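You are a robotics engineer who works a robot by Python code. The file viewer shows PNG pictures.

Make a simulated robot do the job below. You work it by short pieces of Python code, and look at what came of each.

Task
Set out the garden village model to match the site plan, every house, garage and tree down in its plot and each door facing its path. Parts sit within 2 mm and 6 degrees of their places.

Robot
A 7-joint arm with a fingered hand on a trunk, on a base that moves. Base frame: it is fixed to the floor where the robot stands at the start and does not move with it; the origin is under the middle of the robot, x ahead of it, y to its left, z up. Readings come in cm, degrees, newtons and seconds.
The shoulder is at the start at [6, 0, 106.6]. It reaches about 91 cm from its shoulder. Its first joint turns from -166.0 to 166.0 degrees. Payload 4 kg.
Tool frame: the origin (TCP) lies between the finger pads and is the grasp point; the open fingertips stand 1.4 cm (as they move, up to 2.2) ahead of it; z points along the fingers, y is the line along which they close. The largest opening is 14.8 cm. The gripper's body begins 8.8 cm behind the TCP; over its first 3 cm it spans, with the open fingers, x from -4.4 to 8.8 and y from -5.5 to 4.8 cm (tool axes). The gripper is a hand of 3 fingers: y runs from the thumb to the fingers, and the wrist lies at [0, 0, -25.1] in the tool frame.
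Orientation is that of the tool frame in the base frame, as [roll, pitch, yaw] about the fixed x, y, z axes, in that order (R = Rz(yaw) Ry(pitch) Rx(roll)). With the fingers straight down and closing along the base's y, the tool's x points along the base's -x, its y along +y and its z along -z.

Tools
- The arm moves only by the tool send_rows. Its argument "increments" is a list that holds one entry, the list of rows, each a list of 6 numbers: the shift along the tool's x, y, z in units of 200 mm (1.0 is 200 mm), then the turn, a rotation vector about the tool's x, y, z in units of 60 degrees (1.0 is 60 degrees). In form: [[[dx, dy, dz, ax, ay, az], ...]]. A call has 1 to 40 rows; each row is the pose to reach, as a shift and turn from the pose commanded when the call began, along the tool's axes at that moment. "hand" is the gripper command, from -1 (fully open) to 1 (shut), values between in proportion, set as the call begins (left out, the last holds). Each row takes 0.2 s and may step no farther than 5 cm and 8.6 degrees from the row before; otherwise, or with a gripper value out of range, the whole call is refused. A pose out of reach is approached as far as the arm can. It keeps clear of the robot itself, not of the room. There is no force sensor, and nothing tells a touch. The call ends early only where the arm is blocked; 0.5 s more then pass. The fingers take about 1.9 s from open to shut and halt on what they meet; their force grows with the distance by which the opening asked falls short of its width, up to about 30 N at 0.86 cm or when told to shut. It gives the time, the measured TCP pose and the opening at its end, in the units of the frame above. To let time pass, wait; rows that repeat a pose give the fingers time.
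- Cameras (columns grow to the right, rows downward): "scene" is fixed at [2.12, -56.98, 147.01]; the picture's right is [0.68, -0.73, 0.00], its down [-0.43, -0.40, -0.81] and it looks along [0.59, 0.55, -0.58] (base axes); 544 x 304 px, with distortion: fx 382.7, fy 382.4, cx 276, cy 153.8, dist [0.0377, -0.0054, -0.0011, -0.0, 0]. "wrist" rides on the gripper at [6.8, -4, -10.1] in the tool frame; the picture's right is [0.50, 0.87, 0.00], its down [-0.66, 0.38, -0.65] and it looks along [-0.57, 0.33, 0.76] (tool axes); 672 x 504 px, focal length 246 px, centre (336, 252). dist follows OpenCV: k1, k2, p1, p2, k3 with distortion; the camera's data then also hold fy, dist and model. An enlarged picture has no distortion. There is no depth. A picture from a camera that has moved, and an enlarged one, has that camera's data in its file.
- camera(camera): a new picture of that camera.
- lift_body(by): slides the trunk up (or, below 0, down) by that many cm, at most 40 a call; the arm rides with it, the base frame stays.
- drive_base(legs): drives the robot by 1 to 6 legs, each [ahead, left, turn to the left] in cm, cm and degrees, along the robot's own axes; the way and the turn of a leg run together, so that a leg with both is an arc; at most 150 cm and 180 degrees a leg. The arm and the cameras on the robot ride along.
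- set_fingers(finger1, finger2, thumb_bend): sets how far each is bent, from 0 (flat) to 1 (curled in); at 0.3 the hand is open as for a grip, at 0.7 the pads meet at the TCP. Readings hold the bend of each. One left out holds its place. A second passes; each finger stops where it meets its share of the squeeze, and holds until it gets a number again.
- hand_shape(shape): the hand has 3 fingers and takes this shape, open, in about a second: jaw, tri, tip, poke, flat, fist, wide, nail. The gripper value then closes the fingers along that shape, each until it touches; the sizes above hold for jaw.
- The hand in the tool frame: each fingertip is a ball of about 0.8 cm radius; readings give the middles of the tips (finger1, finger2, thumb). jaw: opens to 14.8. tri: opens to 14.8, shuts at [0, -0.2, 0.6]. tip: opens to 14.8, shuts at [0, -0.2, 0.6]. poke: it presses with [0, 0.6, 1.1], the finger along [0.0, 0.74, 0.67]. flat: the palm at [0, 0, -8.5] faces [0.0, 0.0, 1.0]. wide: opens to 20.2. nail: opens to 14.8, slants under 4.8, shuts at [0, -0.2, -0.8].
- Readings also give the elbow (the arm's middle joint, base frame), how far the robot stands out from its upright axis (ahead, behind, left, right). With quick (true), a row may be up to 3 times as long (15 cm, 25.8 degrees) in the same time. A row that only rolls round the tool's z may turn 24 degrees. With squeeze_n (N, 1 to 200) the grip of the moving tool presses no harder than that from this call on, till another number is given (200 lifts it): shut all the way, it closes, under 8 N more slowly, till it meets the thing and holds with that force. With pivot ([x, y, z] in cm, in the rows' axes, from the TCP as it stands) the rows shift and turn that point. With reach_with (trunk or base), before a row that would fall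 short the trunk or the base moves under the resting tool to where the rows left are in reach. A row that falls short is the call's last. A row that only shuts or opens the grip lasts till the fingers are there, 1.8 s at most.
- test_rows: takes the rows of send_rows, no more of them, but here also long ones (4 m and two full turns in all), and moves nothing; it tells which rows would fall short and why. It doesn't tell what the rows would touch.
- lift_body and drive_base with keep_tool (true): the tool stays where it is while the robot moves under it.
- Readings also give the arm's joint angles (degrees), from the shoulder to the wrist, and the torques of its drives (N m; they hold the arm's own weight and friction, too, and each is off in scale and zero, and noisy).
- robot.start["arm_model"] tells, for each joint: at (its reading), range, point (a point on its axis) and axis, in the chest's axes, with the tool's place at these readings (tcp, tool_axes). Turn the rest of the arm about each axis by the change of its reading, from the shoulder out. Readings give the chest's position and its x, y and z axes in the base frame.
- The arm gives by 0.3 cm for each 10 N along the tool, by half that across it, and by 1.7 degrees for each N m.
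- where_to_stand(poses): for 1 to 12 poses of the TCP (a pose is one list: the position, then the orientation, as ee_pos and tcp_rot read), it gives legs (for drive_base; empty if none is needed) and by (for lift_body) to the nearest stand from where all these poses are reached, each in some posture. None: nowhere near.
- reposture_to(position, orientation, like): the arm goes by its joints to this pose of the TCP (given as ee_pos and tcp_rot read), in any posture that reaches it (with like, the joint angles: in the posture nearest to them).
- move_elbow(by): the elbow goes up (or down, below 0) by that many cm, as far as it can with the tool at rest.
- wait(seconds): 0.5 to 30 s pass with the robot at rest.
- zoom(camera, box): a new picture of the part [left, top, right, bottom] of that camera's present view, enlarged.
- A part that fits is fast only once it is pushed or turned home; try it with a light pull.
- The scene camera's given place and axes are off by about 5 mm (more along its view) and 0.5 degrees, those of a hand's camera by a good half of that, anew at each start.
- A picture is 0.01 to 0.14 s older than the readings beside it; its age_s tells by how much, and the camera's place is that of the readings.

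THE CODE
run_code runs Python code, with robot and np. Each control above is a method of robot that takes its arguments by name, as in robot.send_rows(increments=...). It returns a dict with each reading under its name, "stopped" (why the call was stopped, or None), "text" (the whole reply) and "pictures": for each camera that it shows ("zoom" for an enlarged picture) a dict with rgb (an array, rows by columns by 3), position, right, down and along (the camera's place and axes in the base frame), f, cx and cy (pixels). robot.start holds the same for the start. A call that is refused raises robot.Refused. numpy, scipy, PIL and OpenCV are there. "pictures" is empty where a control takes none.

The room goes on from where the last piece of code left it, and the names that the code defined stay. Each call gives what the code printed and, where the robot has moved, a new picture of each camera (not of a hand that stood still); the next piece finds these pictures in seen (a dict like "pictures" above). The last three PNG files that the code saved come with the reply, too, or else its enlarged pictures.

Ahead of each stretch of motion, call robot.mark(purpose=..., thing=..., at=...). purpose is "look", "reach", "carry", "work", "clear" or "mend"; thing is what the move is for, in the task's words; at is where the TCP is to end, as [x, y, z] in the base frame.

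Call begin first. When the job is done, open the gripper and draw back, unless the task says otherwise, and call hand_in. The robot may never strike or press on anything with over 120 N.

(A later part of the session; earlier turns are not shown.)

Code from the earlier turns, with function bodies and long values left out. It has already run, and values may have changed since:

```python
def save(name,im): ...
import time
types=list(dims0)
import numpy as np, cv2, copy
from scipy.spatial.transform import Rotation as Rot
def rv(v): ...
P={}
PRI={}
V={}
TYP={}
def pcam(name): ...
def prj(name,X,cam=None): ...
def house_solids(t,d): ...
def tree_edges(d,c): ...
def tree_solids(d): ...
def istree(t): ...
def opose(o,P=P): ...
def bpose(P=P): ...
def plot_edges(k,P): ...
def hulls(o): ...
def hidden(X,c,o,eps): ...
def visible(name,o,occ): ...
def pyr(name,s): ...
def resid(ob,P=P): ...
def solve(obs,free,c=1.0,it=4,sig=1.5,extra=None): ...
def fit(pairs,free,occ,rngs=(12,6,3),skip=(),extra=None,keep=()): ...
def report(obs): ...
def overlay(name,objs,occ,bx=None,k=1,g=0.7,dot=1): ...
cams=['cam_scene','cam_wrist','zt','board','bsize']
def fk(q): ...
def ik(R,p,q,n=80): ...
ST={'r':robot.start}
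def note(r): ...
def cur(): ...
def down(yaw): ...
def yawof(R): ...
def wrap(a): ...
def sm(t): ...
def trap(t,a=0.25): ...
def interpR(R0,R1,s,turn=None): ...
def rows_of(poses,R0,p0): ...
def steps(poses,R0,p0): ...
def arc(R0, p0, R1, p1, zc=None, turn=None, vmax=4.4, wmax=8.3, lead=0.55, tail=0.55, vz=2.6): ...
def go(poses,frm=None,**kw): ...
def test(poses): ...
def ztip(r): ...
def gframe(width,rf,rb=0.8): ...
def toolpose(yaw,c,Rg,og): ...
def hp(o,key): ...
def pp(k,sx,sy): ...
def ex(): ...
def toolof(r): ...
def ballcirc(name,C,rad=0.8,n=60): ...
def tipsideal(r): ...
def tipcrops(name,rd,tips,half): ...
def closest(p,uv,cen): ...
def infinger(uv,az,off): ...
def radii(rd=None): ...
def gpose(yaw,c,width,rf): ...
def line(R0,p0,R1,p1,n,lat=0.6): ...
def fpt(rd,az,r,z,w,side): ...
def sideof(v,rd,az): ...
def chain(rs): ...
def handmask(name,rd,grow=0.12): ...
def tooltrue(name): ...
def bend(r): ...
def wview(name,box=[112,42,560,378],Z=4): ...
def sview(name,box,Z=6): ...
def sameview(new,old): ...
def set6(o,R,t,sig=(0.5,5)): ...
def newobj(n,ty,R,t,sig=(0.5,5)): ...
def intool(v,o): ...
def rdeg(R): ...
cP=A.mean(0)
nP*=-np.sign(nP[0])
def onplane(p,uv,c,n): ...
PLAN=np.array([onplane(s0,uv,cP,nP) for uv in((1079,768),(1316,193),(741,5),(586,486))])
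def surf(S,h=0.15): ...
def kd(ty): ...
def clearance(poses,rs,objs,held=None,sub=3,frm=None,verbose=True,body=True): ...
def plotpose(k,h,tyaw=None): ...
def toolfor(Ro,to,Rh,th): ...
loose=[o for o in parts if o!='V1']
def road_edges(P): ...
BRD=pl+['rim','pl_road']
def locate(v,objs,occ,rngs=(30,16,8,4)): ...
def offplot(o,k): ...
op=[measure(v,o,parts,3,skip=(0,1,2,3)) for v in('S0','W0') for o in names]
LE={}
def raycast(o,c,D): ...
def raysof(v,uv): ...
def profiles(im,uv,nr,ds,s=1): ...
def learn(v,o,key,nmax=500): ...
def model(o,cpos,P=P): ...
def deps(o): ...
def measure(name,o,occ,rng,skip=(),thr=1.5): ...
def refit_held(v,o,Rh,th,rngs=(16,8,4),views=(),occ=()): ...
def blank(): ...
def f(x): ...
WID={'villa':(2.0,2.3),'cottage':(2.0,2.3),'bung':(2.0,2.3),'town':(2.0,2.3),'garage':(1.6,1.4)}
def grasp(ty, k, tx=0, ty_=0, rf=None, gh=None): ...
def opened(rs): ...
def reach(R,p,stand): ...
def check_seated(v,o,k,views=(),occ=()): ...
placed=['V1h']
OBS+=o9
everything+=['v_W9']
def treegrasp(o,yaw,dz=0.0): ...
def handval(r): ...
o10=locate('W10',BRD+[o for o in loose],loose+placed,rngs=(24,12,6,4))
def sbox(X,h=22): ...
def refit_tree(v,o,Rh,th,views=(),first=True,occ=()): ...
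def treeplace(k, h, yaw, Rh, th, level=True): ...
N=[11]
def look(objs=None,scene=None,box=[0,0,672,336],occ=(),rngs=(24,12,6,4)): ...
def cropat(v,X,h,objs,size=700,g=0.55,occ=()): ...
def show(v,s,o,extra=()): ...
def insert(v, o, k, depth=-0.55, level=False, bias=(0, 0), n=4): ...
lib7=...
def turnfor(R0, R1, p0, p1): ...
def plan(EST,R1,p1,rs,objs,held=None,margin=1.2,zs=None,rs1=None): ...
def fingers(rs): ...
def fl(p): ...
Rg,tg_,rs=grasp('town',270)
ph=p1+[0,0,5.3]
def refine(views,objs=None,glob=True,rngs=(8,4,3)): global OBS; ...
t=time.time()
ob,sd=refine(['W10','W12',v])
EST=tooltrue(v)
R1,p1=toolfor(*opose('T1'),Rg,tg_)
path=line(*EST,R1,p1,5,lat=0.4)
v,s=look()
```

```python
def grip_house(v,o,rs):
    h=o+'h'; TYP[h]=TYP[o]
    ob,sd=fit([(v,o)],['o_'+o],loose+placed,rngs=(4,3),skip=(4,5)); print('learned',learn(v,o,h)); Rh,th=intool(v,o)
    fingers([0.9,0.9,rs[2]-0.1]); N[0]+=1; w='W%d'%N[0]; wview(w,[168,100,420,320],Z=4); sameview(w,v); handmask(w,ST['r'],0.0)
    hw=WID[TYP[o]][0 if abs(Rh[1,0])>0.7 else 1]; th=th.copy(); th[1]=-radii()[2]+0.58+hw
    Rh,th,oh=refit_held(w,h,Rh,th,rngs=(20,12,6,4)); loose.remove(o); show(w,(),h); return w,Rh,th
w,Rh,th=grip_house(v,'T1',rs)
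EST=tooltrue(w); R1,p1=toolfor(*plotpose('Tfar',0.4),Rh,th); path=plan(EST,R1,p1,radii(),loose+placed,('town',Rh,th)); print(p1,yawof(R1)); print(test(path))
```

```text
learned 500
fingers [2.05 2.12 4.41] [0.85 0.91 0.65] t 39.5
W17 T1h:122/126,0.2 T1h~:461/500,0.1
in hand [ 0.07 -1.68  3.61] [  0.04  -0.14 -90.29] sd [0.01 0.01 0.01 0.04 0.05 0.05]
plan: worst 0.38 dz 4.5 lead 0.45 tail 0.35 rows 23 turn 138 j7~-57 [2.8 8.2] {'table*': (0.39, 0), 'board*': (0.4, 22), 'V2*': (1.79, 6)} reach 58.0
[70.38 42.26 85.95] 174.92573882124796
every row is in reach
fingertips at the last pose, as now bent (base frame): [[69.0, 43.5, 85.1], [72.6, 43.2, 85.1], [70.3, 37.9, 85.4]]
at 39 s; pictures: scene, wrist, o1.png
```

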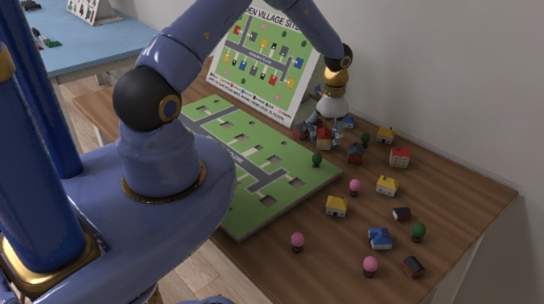

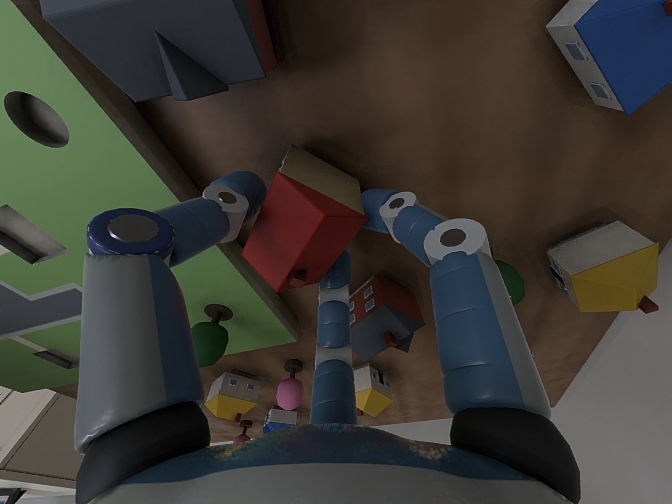

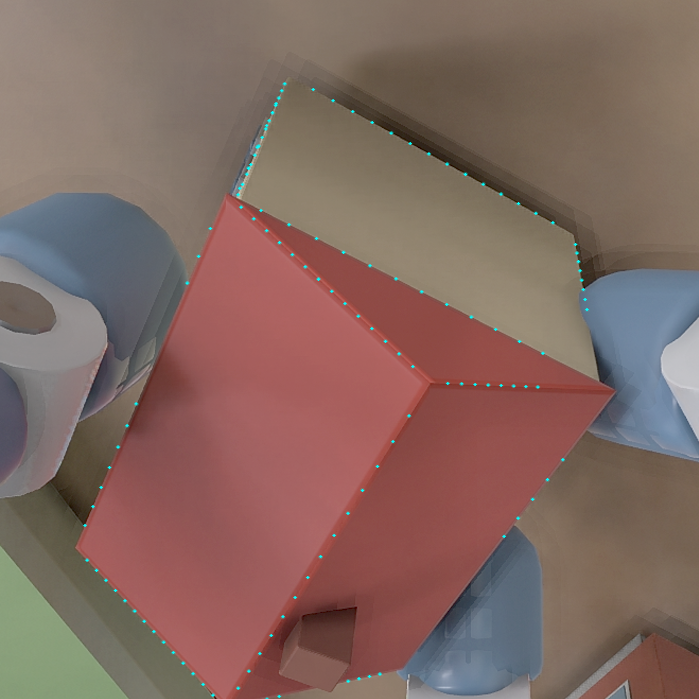

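```python
def hover_house(path,EST,h,k,Rh,th,thing,scene=True):
    R1,p1=path[-1]; robot.mark(purpose='carry',thing=thing,at=fl(p1))
    r=go(path,frm=EST); print(radii()); newobj(h,TYP[h],R1@Rh,R1@th+p1)
    return see_house(h,k,Rh,th,R1,p1,scene)
def see_house(h,k,Rh,th,R1,p1,scene=True):
    newobj(h,TYP[h],R1@Rh,R1@th+p1)
    v,s=look(scene=plotpose(k,2)[1] if scene else None,occ=[h],rngs=(40,24,12,6,4)); print('tool err',tooltrue(v)[1]-p1,rdeg(tooltrue(v)[0]@R1.T))
    Rh,th,oh=refit_held(v,h,Rh,th); print('off',offplot(h,k))
    if s: ob=measure(s[0],h,loose+placed,4,(4,5)); ob and report([ob])
    show(v,s,h,BRD); return v,Rh,th
v,Rh,th=hover_house(path,EST,'T1h','Tfar',Rh,th,'townhouse')
```

```text
rows 23 stopped None pos err [ 0.3   0.08 -0.07] rot err [ 0.13 -0.42 -0.23] q [-42.4, 60.1, 8.1, 70.5, -9.2, 49.7, -32.5] chest [25.03, -0.11, 115.28] t 44.5
[1.68 1.68 4.31]
W18 pl_VfarL:12/16,0.2 rim:18/22,0.2 pl_road:64/66,0.2
view corr [ 0.08 -0.06  0.16  0.02 -0.07 -0.1 ] sd [0.02 0.02 0.01 0.05 0.06 0.02]
tool err [0.32 0.05 0.03] [ 0.25 -0.27 -0.23]
W18 T1h:92/117,0.6 T1h~:60/500,0.7
in hand [-0.02 -1.71  3.7 ] [  1.66  -2.42 -90.65] sd [0.01 0.01 0.01 0.08 0.09 0.09]
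off (array([0.41, 0.06, 0.33]), array([ 0.68, -2.74,  0.14]))
S18 T1h:77/83,0.5
at 45 s; pictures: scene, wrist, o1.png
```

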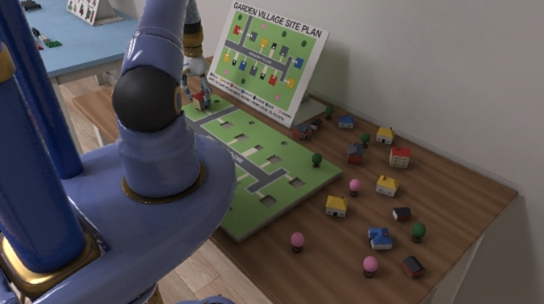

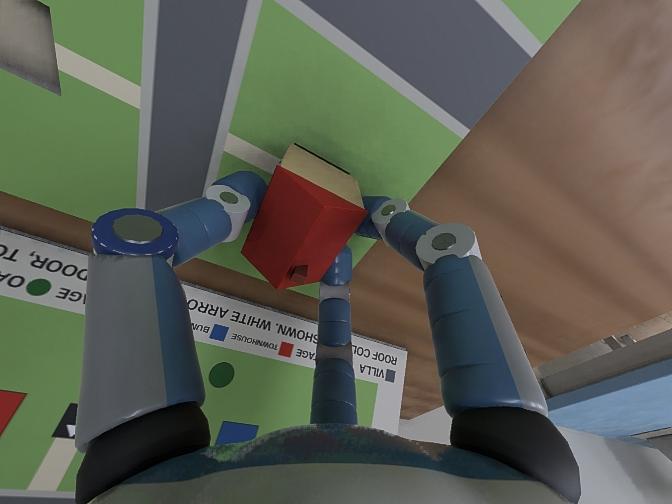

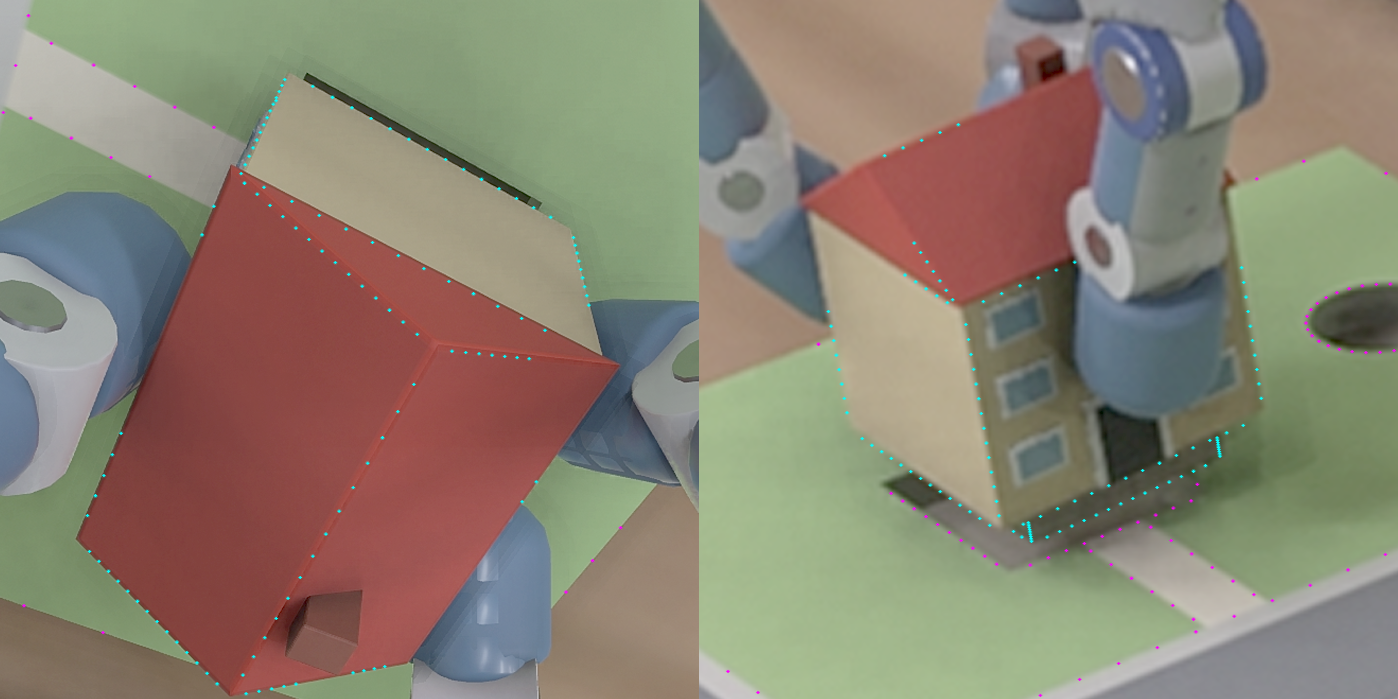

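```python
def score(ob): return sum(((abs(resid(o))<1.3)*o['w']).sum()*(0.25 if o['o'].endswith('~') else 1) for o in ob)
def refit_held(v,o,Rh,th,rngs=(16,8,4),views=(),occ=(),starts=7):
    Rt,pt_=tooltrue(v); pairs=[(v,o)]+([(v,o+'~')] if o in LE else []); rnd=np.random.RandomState(1); res=[]
    for i in range(starts):
        newobj(o,TYP[o],Rt@Rh,Rt@th+pt_)
        if i:
            w=rnd.randn(3)*[1.8,1.8,0.6]; c=np.array([0,0,2.2]); R2=rv(w)@Rt@Rh; pri=PRI['o_'+o]; set6(o,R2,Rt@th+pt_+c-rv(w)@c+rnd.randn(3)*0.06); PRI['o_'+o]=pri
        oh,sd=fit(pairs,['o_'+o],list(occ),rngs=rngs if i==0 else (12,6,4),skip=(4,5)); res.append((score(oh),P['o_'+o].copy()))
    res.sort(key=lambda x:-x[0]); P['o_'+o]=res[0][1].copy(); print('starts',[round(x[0]) for x in res])
    oh,sd=fit(pairs+[(w,o) for w in views],['o_'+o],list(occ),rngs=(4,3),skip=(4,5)); report(oh); Rh,th=intool(v,o)
    print('in hand',th,'axis',np.degrees(Rh[:2,2]),'sd',sd['o_'+o]); return Rh,th,oh
Rh,th,oh=refit_held(v,'T1h',Rh,th,starts=14); print(offplot('T1h','Tfar')); report([measure('S18','T1h',[],4,(4,5))])
save('o1.png',cropat(v,opose('T1h')[1]+[0,0,2.6],330,['T1h']+BRD,size=1100,occ=['T1h']))
```

```text
starts [134, 133, 133, 133, 132, 131, 131, 131, 126, 103, 94, 81, 65, 61]
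W18 T1h:112/118,0.2 T1h~:100/500,0.4
in hand [-0.03 -1.72  3.67] axis [ 3.24 -0.5 ] sd [0.01 0.01 0.01 0.06 0.09 0.06]
(array([0.41, 0.05, 0.36]), array([ 0.67, -3.39, -0.08]))
S18 T1h:72/80,0.5
at 45 s; pictures: o1.png
```

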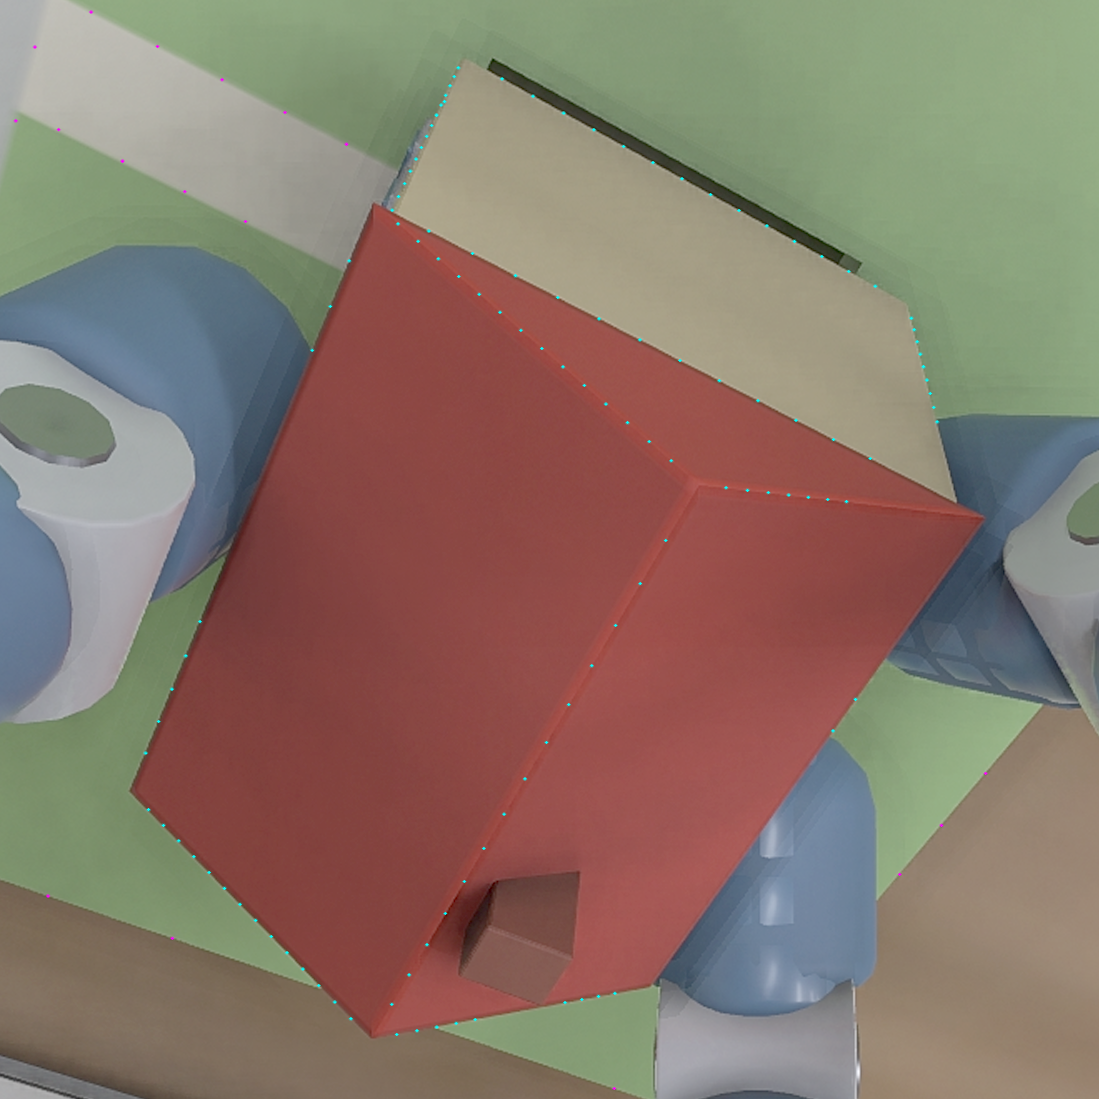

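```python
CMD=list(tooltrue(v))
def go(poses,frm=None,**kw):
    R0,p0=frm if frm is not None else cur()
    r=note(robot.send_rows(increments=[rows_of(poses,R0,p0)],**kw)); R,p=cur()
    Rr=R0.T@poses[-1][0]; pr=R0.T@(poses[-1][1]-p0); CMD[1]=CMD[1]+CMD[0]@pr; CMD[0]=CMD[0]@Rr
    print('rows',len(poses),'stopped',r['stopped'],'q',r['joint angles'],'chest z',r['chest position'][2],'t',r['clock'])
    return r
_look=look
def look(*a,gain=0.3,**k):
    v,s=_look(*a,**k); R,p=tooltrue(v); print('true-cmd',p-CMD[1],rdeg(R@CMD[0].T))
    CMD[1]=CMD[1]+gain*(p-CMD[1]); CMD[0]=rv(gain*rdeg(R@CMD[0].T))@CMD[0]; return v,s
def align(v,o,k,h=0.25,level=True):
    EST=tooltrue(v); Rh,th=intool(v,o); Rp,tp=plotpose(k,h); R1=EST[0]
    if level: R1=toolfor(Rp,tp,Rh,th)[0] if not istree(TYP[o]) else Rot.from_rotvec(np.cross(EST[0]@Rh[:,2],[0,0,1])).as_matrix()@EST[0]
    p1=tp-R1@th; t0=opose(o)[1]; path=[]
    for s_,z in((0.35,0.1),(0.85,0.45),(1,1)):
        R=interpR(EST[0],R1,s_); c=t0+(tp-t0)*[s_,s_,z]; path.append((R,c-R@th))
    go(path,frm=EST); return R1,p1
R1,p1=align(v,'T1h','Tfar'); print(radii())
v,Rh,th=see_house('T1h','Tfar',Rh,th,R1,p1)
```

```text
rows 3 stopped None q [-41.3, 62.6, 9.5, 66.1, -8.0, 54.6, -34.3] chest z 115.28 t 45.5
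[1.68 1.68 4.31]
W19 pl_VfarL:14/18,0.1 rim:19/23,0.2 pl_road:63/66,0.2
view corr [-0.12  0.01  0.01  0.01 -0.05 -0.08] sd [0.01 0.02 0.01 0.05 0.05 0.02]
true-cmd [ 0.04  0.04 -0.1 ] [-0.31 -0.04 -0.08]
tool err [ 0.04  0.04 -0.1 ] [-0.31 -0.04 -0.08]
starts [137, 135, 135, 135, 134, 134, 118]
W19 T1h:114/119,0.2 T1h~:104/500,0.4
in hand [-0.03 -1.72  3.67] axis [ 3.27 -0.45] sd [0.01 0.01 0.01 0.06 0.08 0.06]
off (array([0.05, 0.02, 0.15]), array([-0.35, -0.09, -0.09]))
S19 T1h:81/83,0.4
at 46 s; pictures: scene, wrist, o1.png
```

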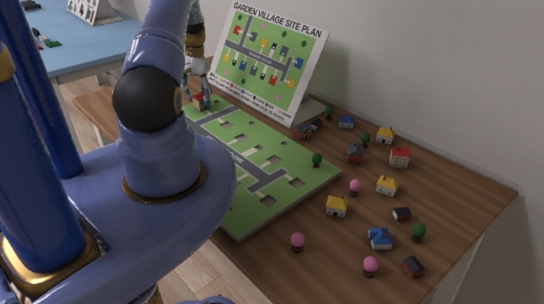

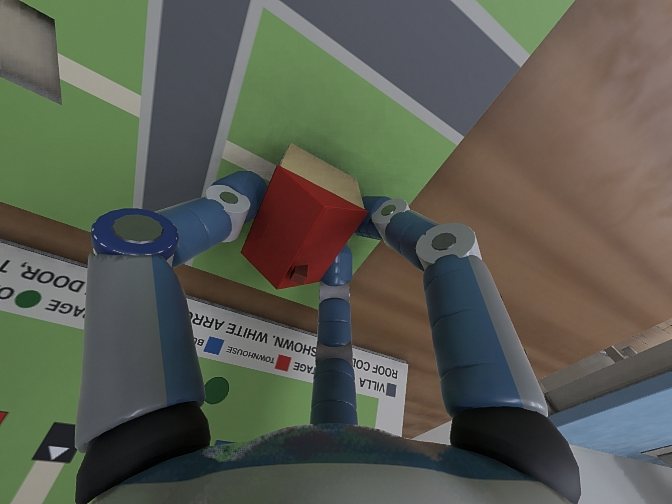

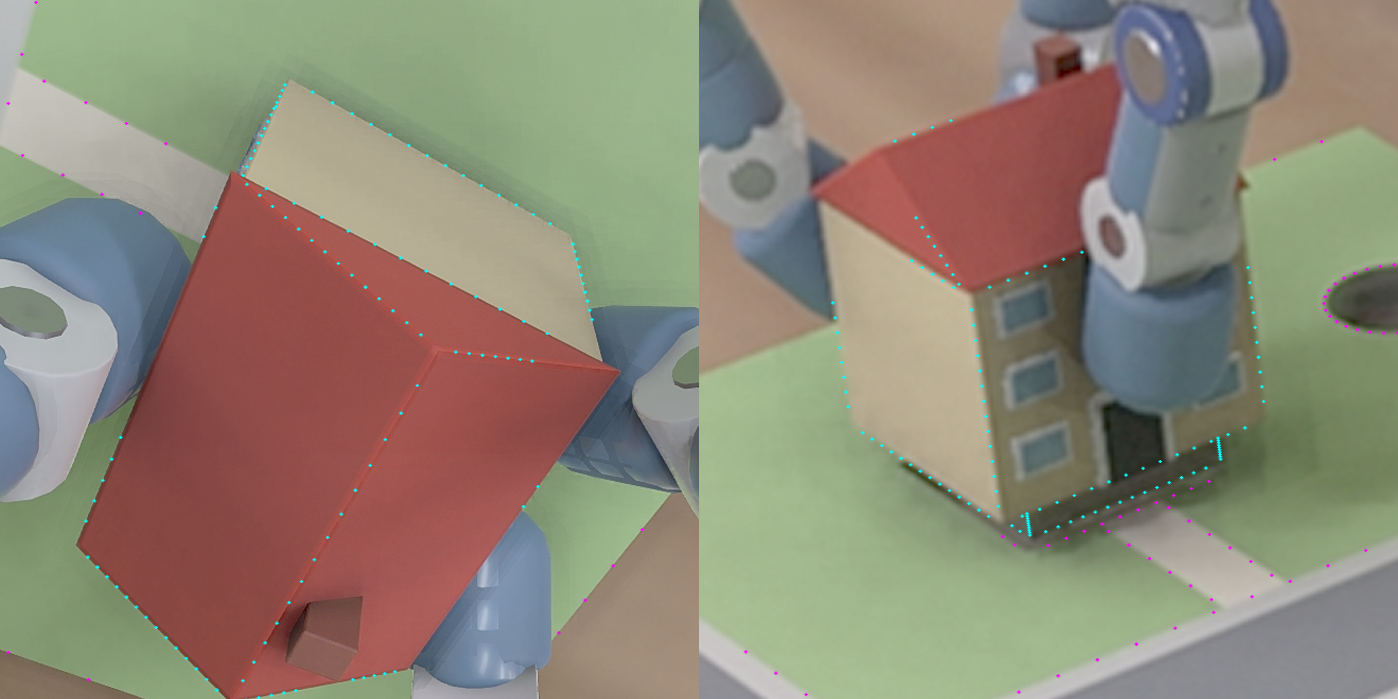

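```python
R1,p1=insert(v,'T1h','Tfar'); print(radii()); v,Rh,th=see_house('T1h','Tfar',Rh,th,R1,p1)
```

```text
rows 4 stopped None q [-41.4, 62.9, 9.5, 66.6, -8.1, 53.5, -34.1] chest z 115.28 t 46.6
[1.64 1.68 4.31]
W20 pl_VfarL:14/18,0.1 rim:21/25,0.2 pl_road:60/65,0.2
view corr [-0.08  0.1  -0.13 -0.02 -0.08 -0.11] sd [0.01 0.02 0.01 0.05 0.05 0.02]
true-cmd [-0.1  -0.02 -0.03] [-0.16 -0.12 -0.01]
tool err [-0.14 -0.05  0.04] [ 0.06 -0.09  0.05]
starts [141, 141, 137, 136, 136, 135, 96]
W20 T1h:119/122,0.2 T1h~:98/500,0.4
in hand [-0.13 -1.71  3.67] axis [ 4.74 -0.47] sd [0.01 0.01 0.01 0.06 0.08 0.06]
off (array([-0.02, -0.05, -0.52]), array([-0.27, -1.66, -0.03]))
S20 T1h:67/79,0.4
at 47 s; pictures: scene, wrist, o1.png
```

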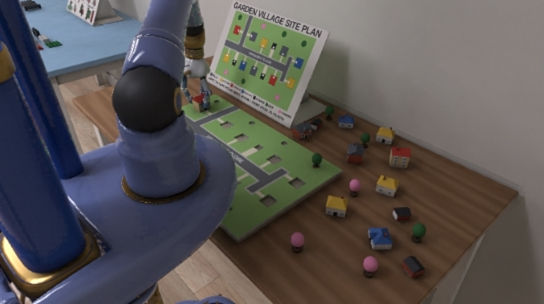

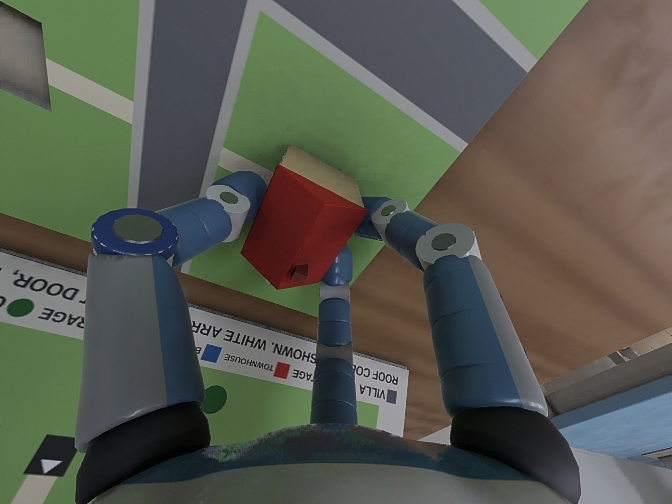

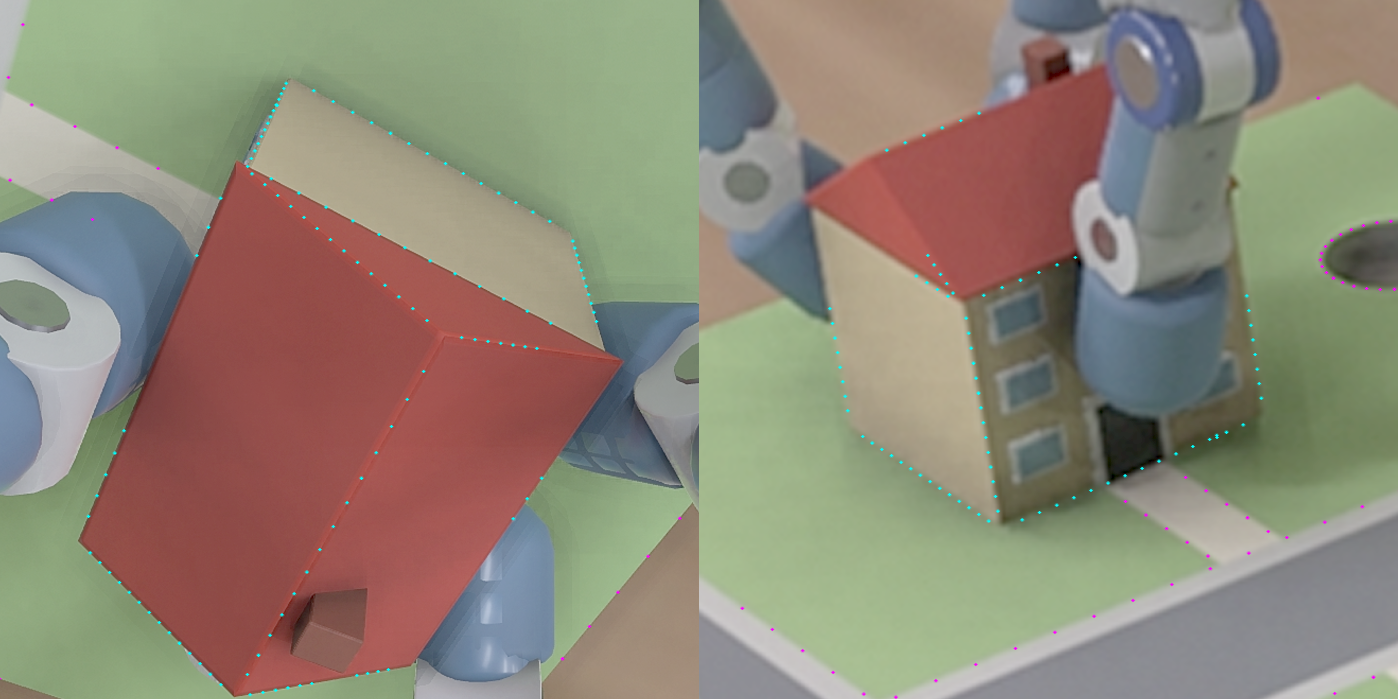

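```python
def release(h,k,rs,thing,scene=True):
    robot.mark(purpose='clear',thing=thing,at=fl(CMD[1])); fingers(rs); newobj(h,TYP[h],*plotpose(k,-0.55))
    v,s=look(scene=plotpose(k,2)[1] if scene else None,occ=[h])
    if not istree(TYP[h]):
        Rh,th=intool(v,h); refit_held(v,h,Rh,th,starts=4); print('SEATED?',k,offplot(h,k))
    placed.append(h); show(v,s,h); return v
v=release('T1h','Tfar',[2.8,2.8,5.1],'townhouse')
Rg,tg_,rs=grasp('villa',270); R1,p1=toolfor(*opose('V2'),Rg,tg_); path=plan(tuple(CMD),R1,p1,radii(),loose+placed)
```

```text
fingers [2.46 2.51 5.34] [0.74 0.67 0.59] t 47.9
W21 pl_VfarL:14/18,0.1 rim:20/24,0.2 pl_road:56/59,0.2
view corr [-0.08  0.11 -0.12 -0.01 -0.07 -0.11] sd [0.01 0.02 0.01 0.05 0.05 0.02]
true-cmd [-0.09  0.   -0.03] [-0.12 -0.04 -0.04]
starts [154, 152, 151, 147]
W21 T1h:134/136,0.2 T1h~:108/500,0.3
in hand [-0.16 -1.71  3.72] axis [ 3.14 -0.8 ] sd [0.01 0.01 0.01 0.06 0.08 0.06]
SEATED? Tfar (array([-0.02, -0.03, -0.57]), array([ 0.06, -0.01, -0.48]))
plan: worst -0.05 dz 11 lead 0.6 tail 0.6 rows 22 turn -10 j7~-63 [4.2 1.2] {'T1h': (0.03, 1), 'V2': (0.09, 20), 'plan': (0.95, 20), 'G3': (1.37, 21), 'table': (1.69, 21), 'board': (1.89, 0)} reach 52.8
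at 48 s; pictures: scene, wrist, o1.png
```

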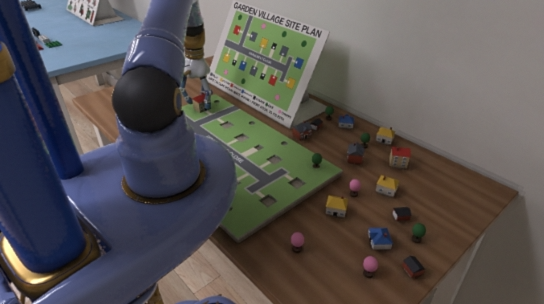

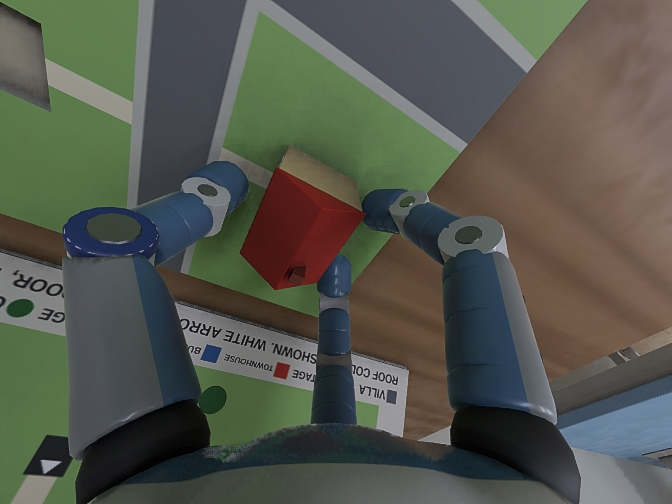

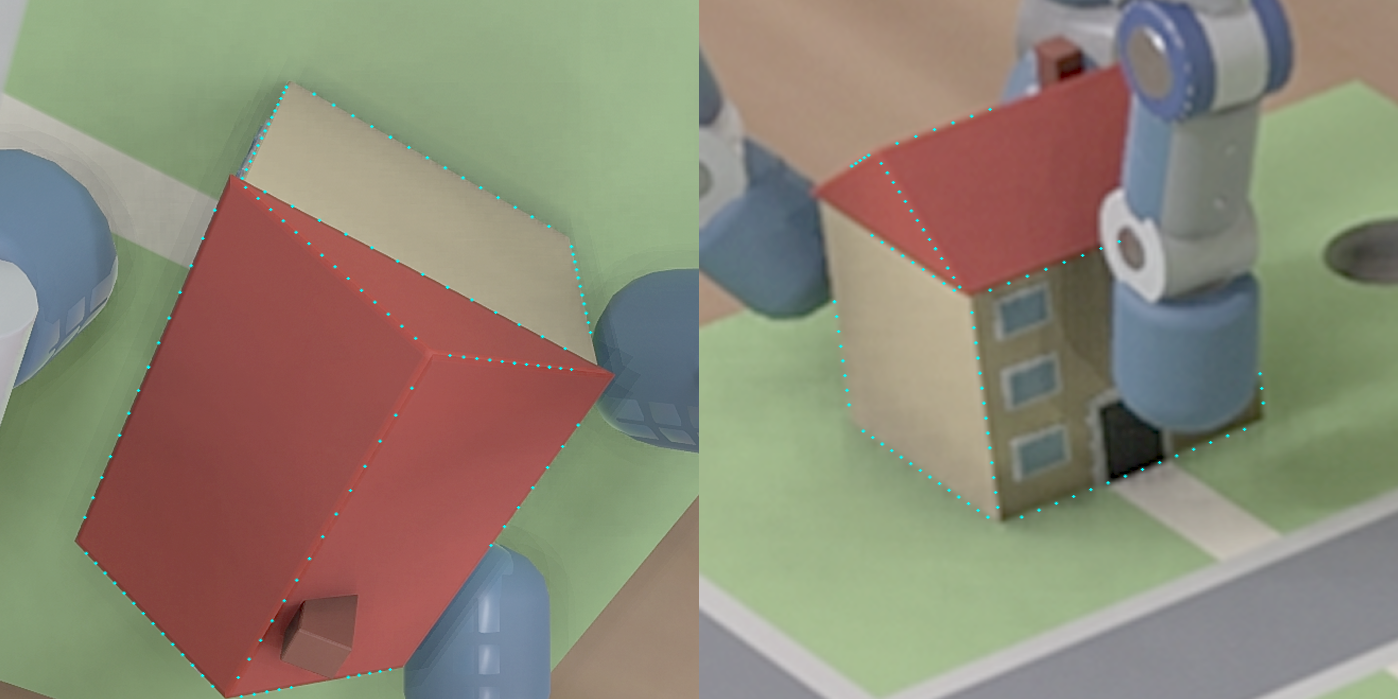

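```python
def shifted(frm,d=0.25): return (frm[0],frm[1]+frm[0]@[0,d,0])
frm=tuple(CMD); ph=p1+[0,0,4.6]; path=plan(shifted(frm,0.3),R1,ph,radii(),loose+placed,zs=(1.5,3,4.5))
path=[(frm[0],frm[1]+frm[0]@[0,0.25,-0.1])]+path; clearance(path,radii(),loose+placed,frm=frm)
robot.mark(purpose='reach',thing='villa',at=fl(p1))
r=go(path,frm=frm,squeeze_n=10); print(radii())
v,s=look(); print('tool err',tooltrue(v)[1]-ph,rdeg(tooltrue(v)[0]@R1.T)); save('o1.png',overlay(v,BRD+loose+placed,loose+placed,k=0.5))
```

```text
plan: worst -0.02 dz 4.5 lead 0.6 tail 0.35 rows 16 turn -10 j7~-63 [4.2 1.2] {'T1h': (0.33, 0), 'plan': (1.4, 15), 'board': (2.0, 0)} reach 52.4
clear {'T1h': (0.2, 0), 'plan': (1.4, 16), 'board': (1.68, 0)}
rows 17 stopped None q [-5.1, 50.0, 5.9, 87.9, -6.6, 42.8, -61.8] chest z 115.41 t 51.8
[2.73 2.78 5.21]
W22 pl_K1:31/32,0.5 pl_O2:13/15,0.9 rim:22/25,0.4 pl_road:3/3,0.6 V2:97/148,1.0 G3:115/148,0.6 B2:114/115,0.1 C2:68/78,0.5 V3:46/47,0.8 O_c:39/65,0.4 O_d:68/91,0.5
view corr [-0.    0.05  0.    0.02  0.14  0.02] sd [0.01 0.01 0.01 0.02 0.02 0.01]
true-cmd [0.04 0.   0.06] [-0.07  0.46  0.19]
tool err [0.04 0.   0.06] [-0.07  0.46  0.19]
at 52 s; pictures: scene, wrist, o1.png
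```

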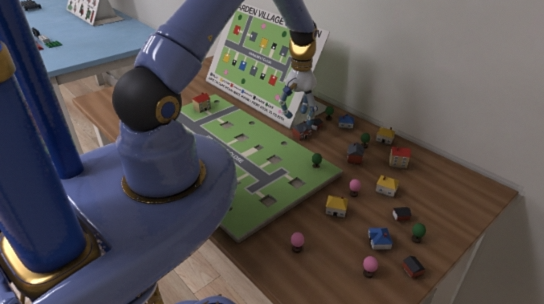

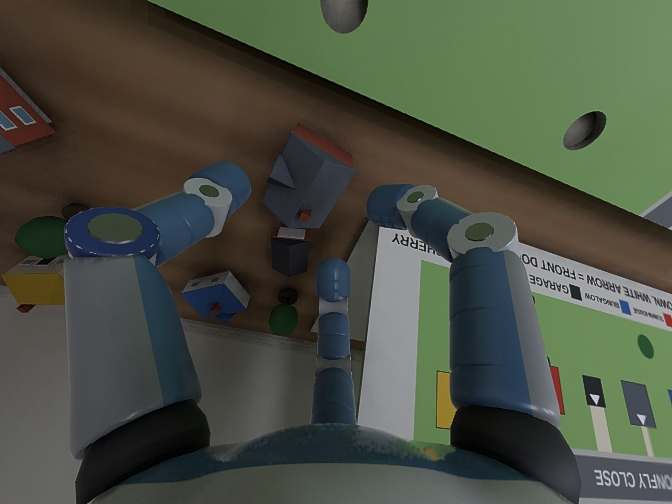

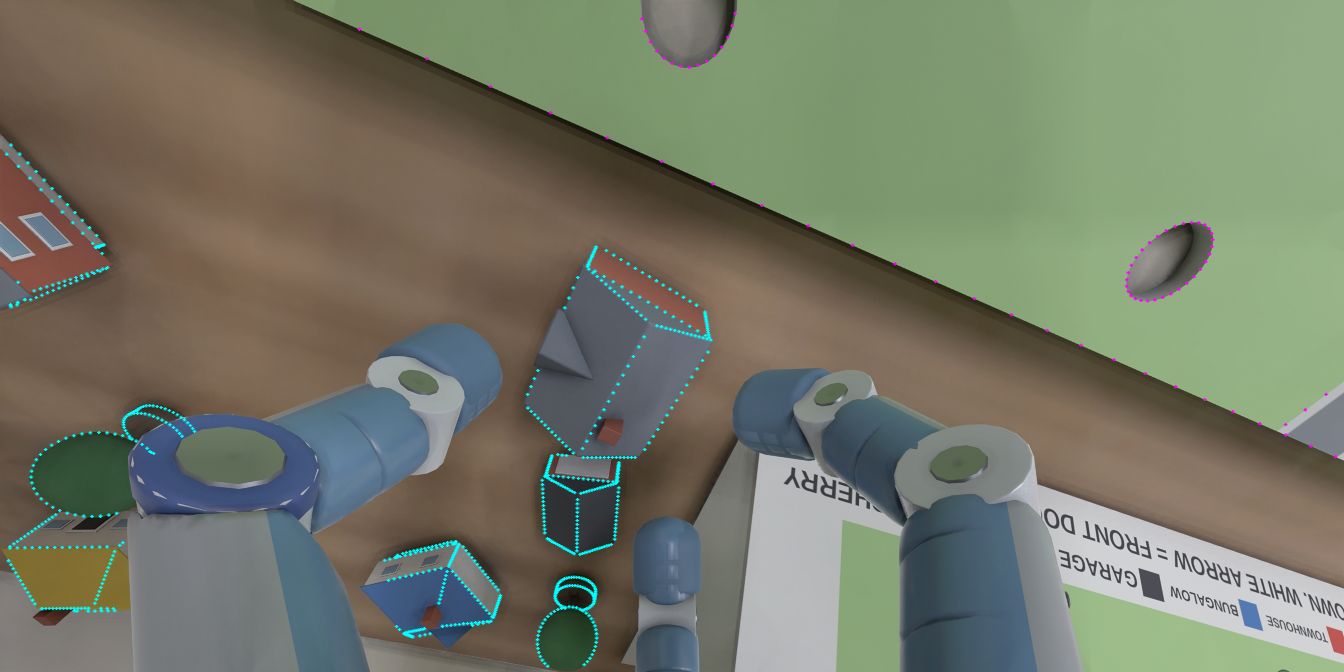

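```python
ob,sd=refine([v]); report(ob)
c=pcam(v); edge=[(758,455),(737,670)]
for uv in edge: print(onplane(c,np.array(uv)*2,cP,nP))
c0=pcam(v); print(prj(v,PLAN[0])/2,prj(v,PLAN[0]*0.7+PLAN[1]*0.3)/2)
EST=tooltrue(v); R1,p1=toolfor(*opose('V2'),Rg,tg_); path=line(*EST,R1,p1,5,lat=0.4); clearance(path,radii(),loose+placed,frm=EST)
r=go(path,frm=EST)
v,s=look(); print('tool err',tooltrue(v)[1]-p1,rdeg(tooltrue(v)[0]@R1.T),'part off',intool(v,'V2')[1]-tg_); show(v,s,'V2')
```

```text
W22 pl_K1:31/32,0.2 pl_O2:14/15,0.6 rim:22/25,0.1 pl_road:3/3,0.5 V2:127/147,0.4 G3:127/148,0.4 B2:120/122,0.1 C2:76/82,0.4 V3:47/47,0.4 O_c:41/68,0.5 O_d:71/91,0.4
[84.28 11.85 83.1 ]
[88.09 11.71 89.47]
[763.18 390.01] [735.6  650.29]
clear {'V2': (0.21, 3), 'plan': (0.93, 3), 'G3': (1.29, 4), 'table': (1.7, 4)}
rows 5 stopped None q [-5.6, 55.3, 5.3, 87.0, -7.4, 37.6, -61.1] chest z 115.4 t 53.2
W23 pl_K1:16/16,0.2 pl_O2:8/9,0.8 rim:18/18,0.2 V2:134/144,0.4 G3:112/119,0.6 B2:31/31,0.1 C2:30/34,0.3 O_c:39/61,0.7 O_d:19/29,0.2
view corr [-0.    0.09 -0.06  0.08  0.03  0.02] sd [0.01 0.   0.01 0.02 0.03 0.01]
true-cmd [0.26 0.07 0.16] [-0.14  0.02  0.07]
tool err [0.25 0.1  0.11] [-0.1  -0.27 -0.06] part off [ 0.23 -0.15  0.11]
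at 53 s; pictures: scene, wrist, o1.png
```

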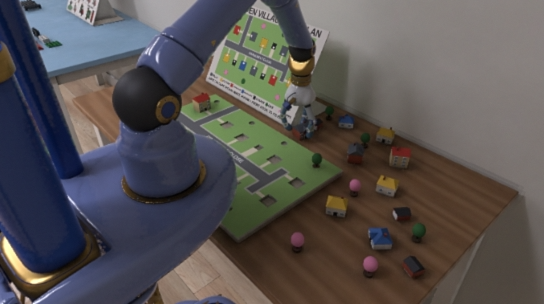

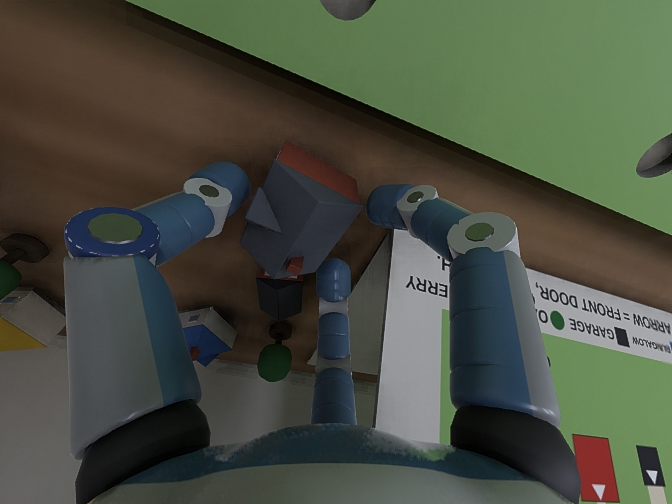

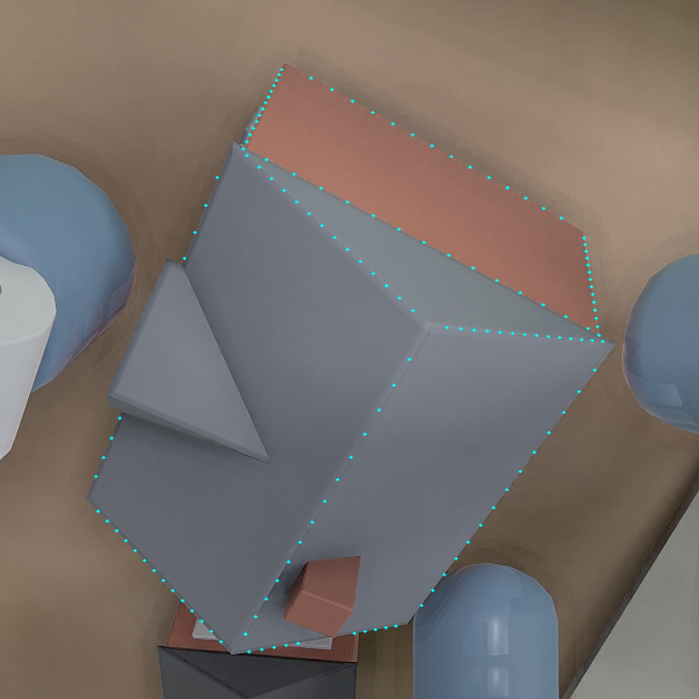

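```python
w,Rh,th=grip_house(v,'V2',rs)
def carry_path(R1,p1,held,zs=None,margin=1.2):
    frm=tuple(CMD); pa=plan(frm,R1,p1+[0,0,0.45],radii(),loose+placed,held,zs=zs,margin=margin)
    return pa+[(R1,p1+[0,0,0.13]),(R1,p1)],frm
R1,p1=toolfor(*plotpose('VfarR',0.45),Rh,th); path,frm=carry_path(R1,p1,('villa',Rh,th)); print(p1,yawof(R1),np.diff([p[2] for _,p in path]))
```

```text
learned 500
fingers [1.91 1.99 4.33] [0.86 0.89 0.6 ] t 54.5
starts [225, 225, 224, 224, 224, 214, 122]
W24 V2h:121/128,0.3 V2h~:445/500,0.2
in hand [ 0.22 -1.68  3.17] axis [-0.32  0.63] sd [0.01 0.01 0.01 0.04 0.07 0.06]
plan: worst 0.09 dz 3 lead 0.45 tail 0.35 rows 16 turn -80 j7~14 [2. 8.] {'table*': (0.29, 0), 'board*': (0.9, 15), 'plan': (1.02, 0), 'G3': (1.77, 0)} reach 36.7
[67.64  2.48 85.58] 85.0769528144176 [ 1.94  1.98  1.01  0.01  0.    0.    0.    0.    0.    0.    0.   -0.01 -0.85 -1.4  -0.74 -0.32 -0.13]
at 54 s; pictures: scene, wrist, o1.png
```

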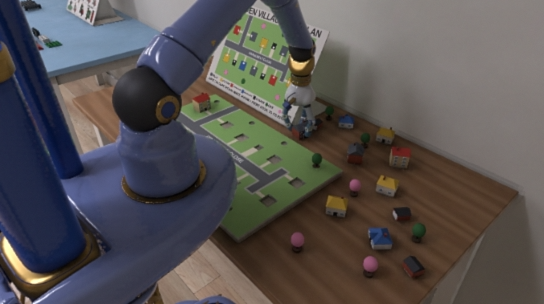

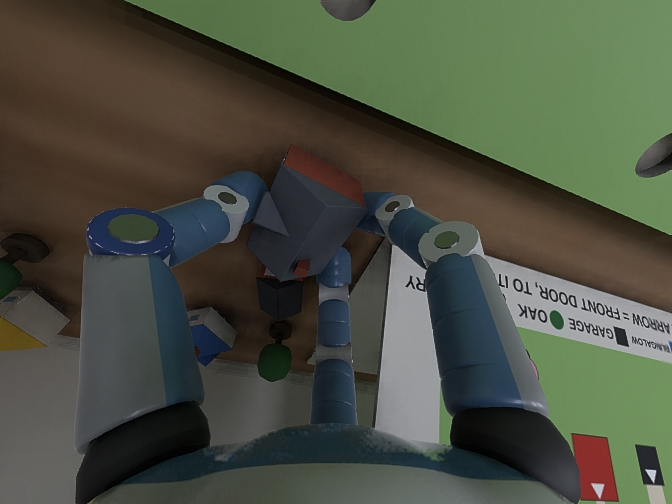

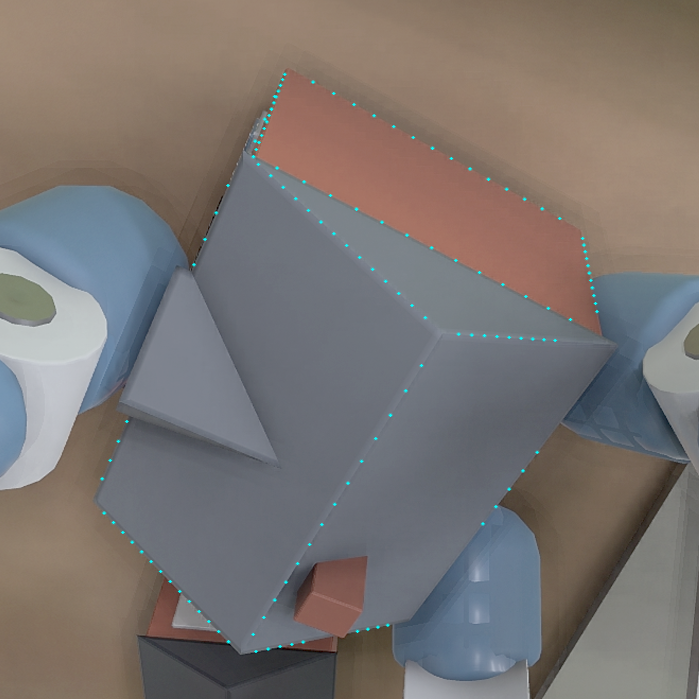

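```python
v,Rh,th=hover_house(path,frm,'V2h','VfarR',Rh,th,'villa'); print(ST['r']['fingertips'])
```

```text
rows 18 stopped None q [-13.1, 37.0, -9.6, 125.3, 16.6, 18.2, -5.7] chest z 115.4 t 58.4
[1.91 1.9  4.33]
W25 pl_Gfar:22/40,0.5 pl_Bend:19/23,0.1 pl_Cend:21/27,0.1 pl_Tnear:7/11,0.6 pl_O2:25/25,0.4 rim:26/26,0.2 pl_road:96/103,0.4 G3:161/181,0.4 B2:86/87,0.1 K_a:55/72,0.2 O_d:48/60,0.3
view corr [ 0.09  0.    0.03 -0.06 -0.01  0.04] sd [0.   0.   0.   0.02 0.01 0.01]
true-cmd [ 0.04 -0.03  0.13] [-0.17 -0.08  0.09]
tool err [ 0.04 -0.03  0.13] [-0.17 -0.08  0.09]
starts [154, 154, 154, 153, 152, 150, 142]
W25 V2h:116/127,0.1 V2h~:200/500,0.3
in hand [ 0.22 -1.71  3.2 ] axis [-0.08  2.13] sd [0.01 0.01 0.01 0.07 0.07 0.1 ]
off (array([ 0.02, -0.04,  0.55]), array([-0.39,  1.41,  0.14]))
S25 V2h:99/104,0.7
[[1.61, 1.02, 0.86], [-1.63, 0.97, 1.03], [-0.01, -4.33, 0.6]]
at 58 s; pictures: scene, wrist, o1.png
```

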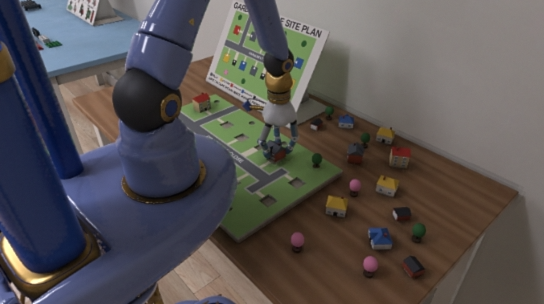

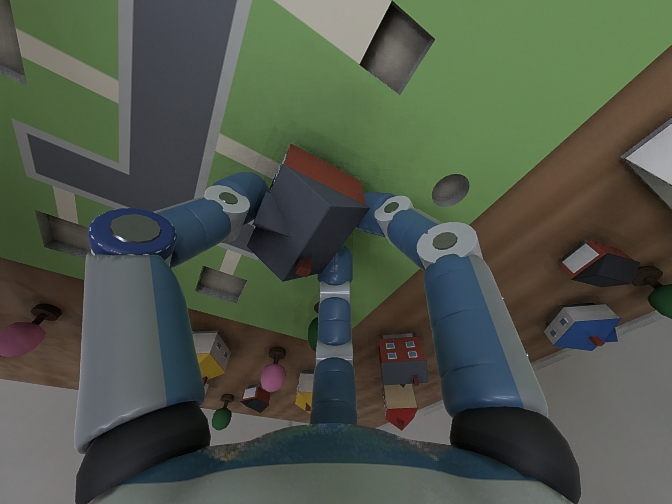

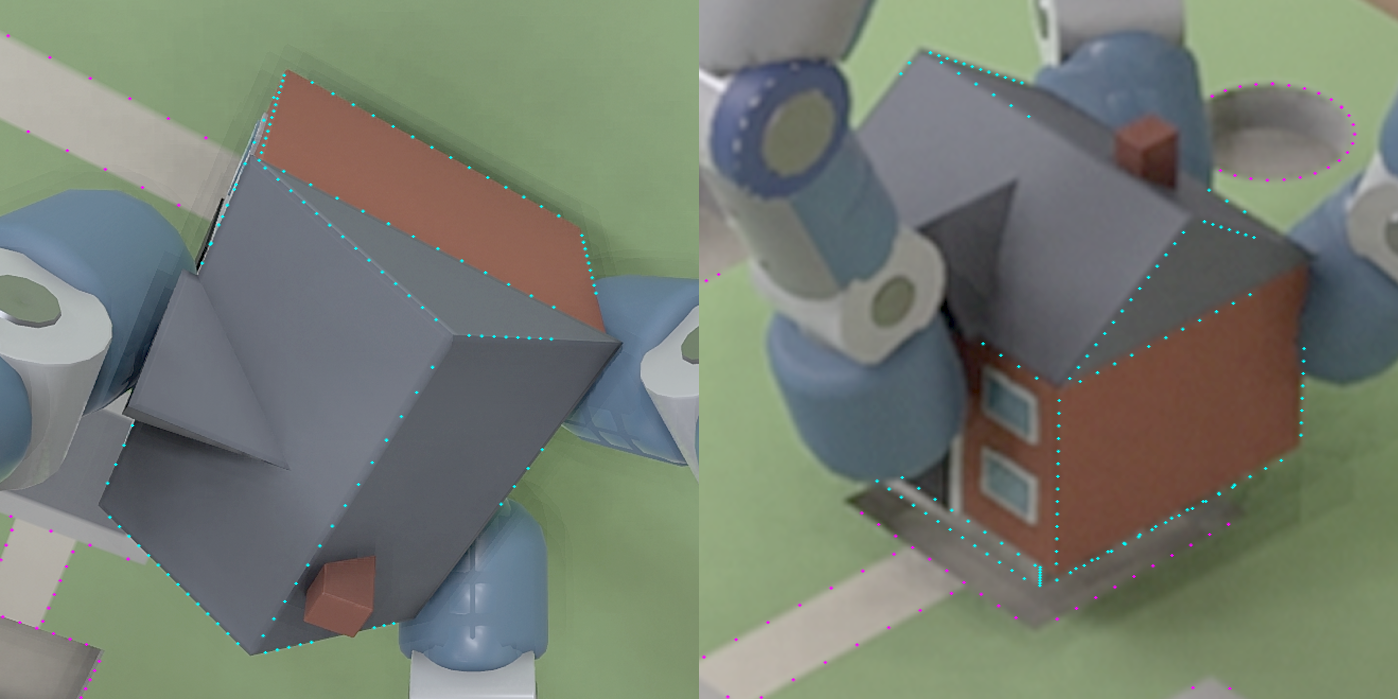

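```python
def joint(v,h,k):
    s='S'+v[1:]; ob=[measure(s,h,loose+placed,4,(4,5))]; 
    pairs=[(v,h)]+([(v,h+'~')] if h in LE else [])+[(s,h)]
    oh,sd=fit(pairs,['o_'+h],loose+placed,rngs=(4,3),skip=(4,5)); report(oh); print('joint off',offplot(h,k))
joint(v,'V2h','VfarR')
R1,p1=insert(v,'V2h','VfarR'); print(radii()); v,Rh,th=see_house('V2h','VfarR',Rh,th,R1,p1)
```

```text
W25 V2h:115/127,0.2 V2h~:196/500,0.3
S25 V2h:101/105,0.5
joint off (array([ 0.02, -0.04,  0.56]), array([-0.39,  1.39,  0.13]))
rows 4 stopped None q [-12.4, 38.9, -8.6, 125.1, 17.1, 16.4, -6.1] chest z 115.41 t 59.6
[1.91 1.9  4.33]
W26 pl_Gfar:28/40,0.7 pl_Bend:21/25,0.0 pl_Cend:22/26,0.1 pl_O2:17/17,0.6 rim:19/19,0.5 pl_road:87/95,0.3 G3:170/181,0.4 B2:66/66,0.1 K_a:50/60,0.3 O_d:14/24,0.5
view corr [-0.06  0.05  0.04 -0.08 -0.1  -0.06] sd [0.   0.   0.   0.02 0.01 0.01]
true-cmd [-0.05 -0.03  0.01] [-0.12 -0.04  0.04]
tool err [-0.09 -0.   -0.09] [-0.01  0.02 -0.02]
starts [148, 148, 148, 147, 147, 147, 142]
W26 V2h:103/120,0.2 V2h~:207/500,0.3
in hand [ 0.22 -1.68  3.13] axis [-0.48  1.05] sd [0.01 0.01 0.01 0.08 0.07 0.12]
off (array([-0.05, -0.01, -0.57]), array([-0.01,  0.35, -0.03]))
S26 V2h:91/100,0.5
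at 60 s; pictures: scene, wrist, o1.png
```

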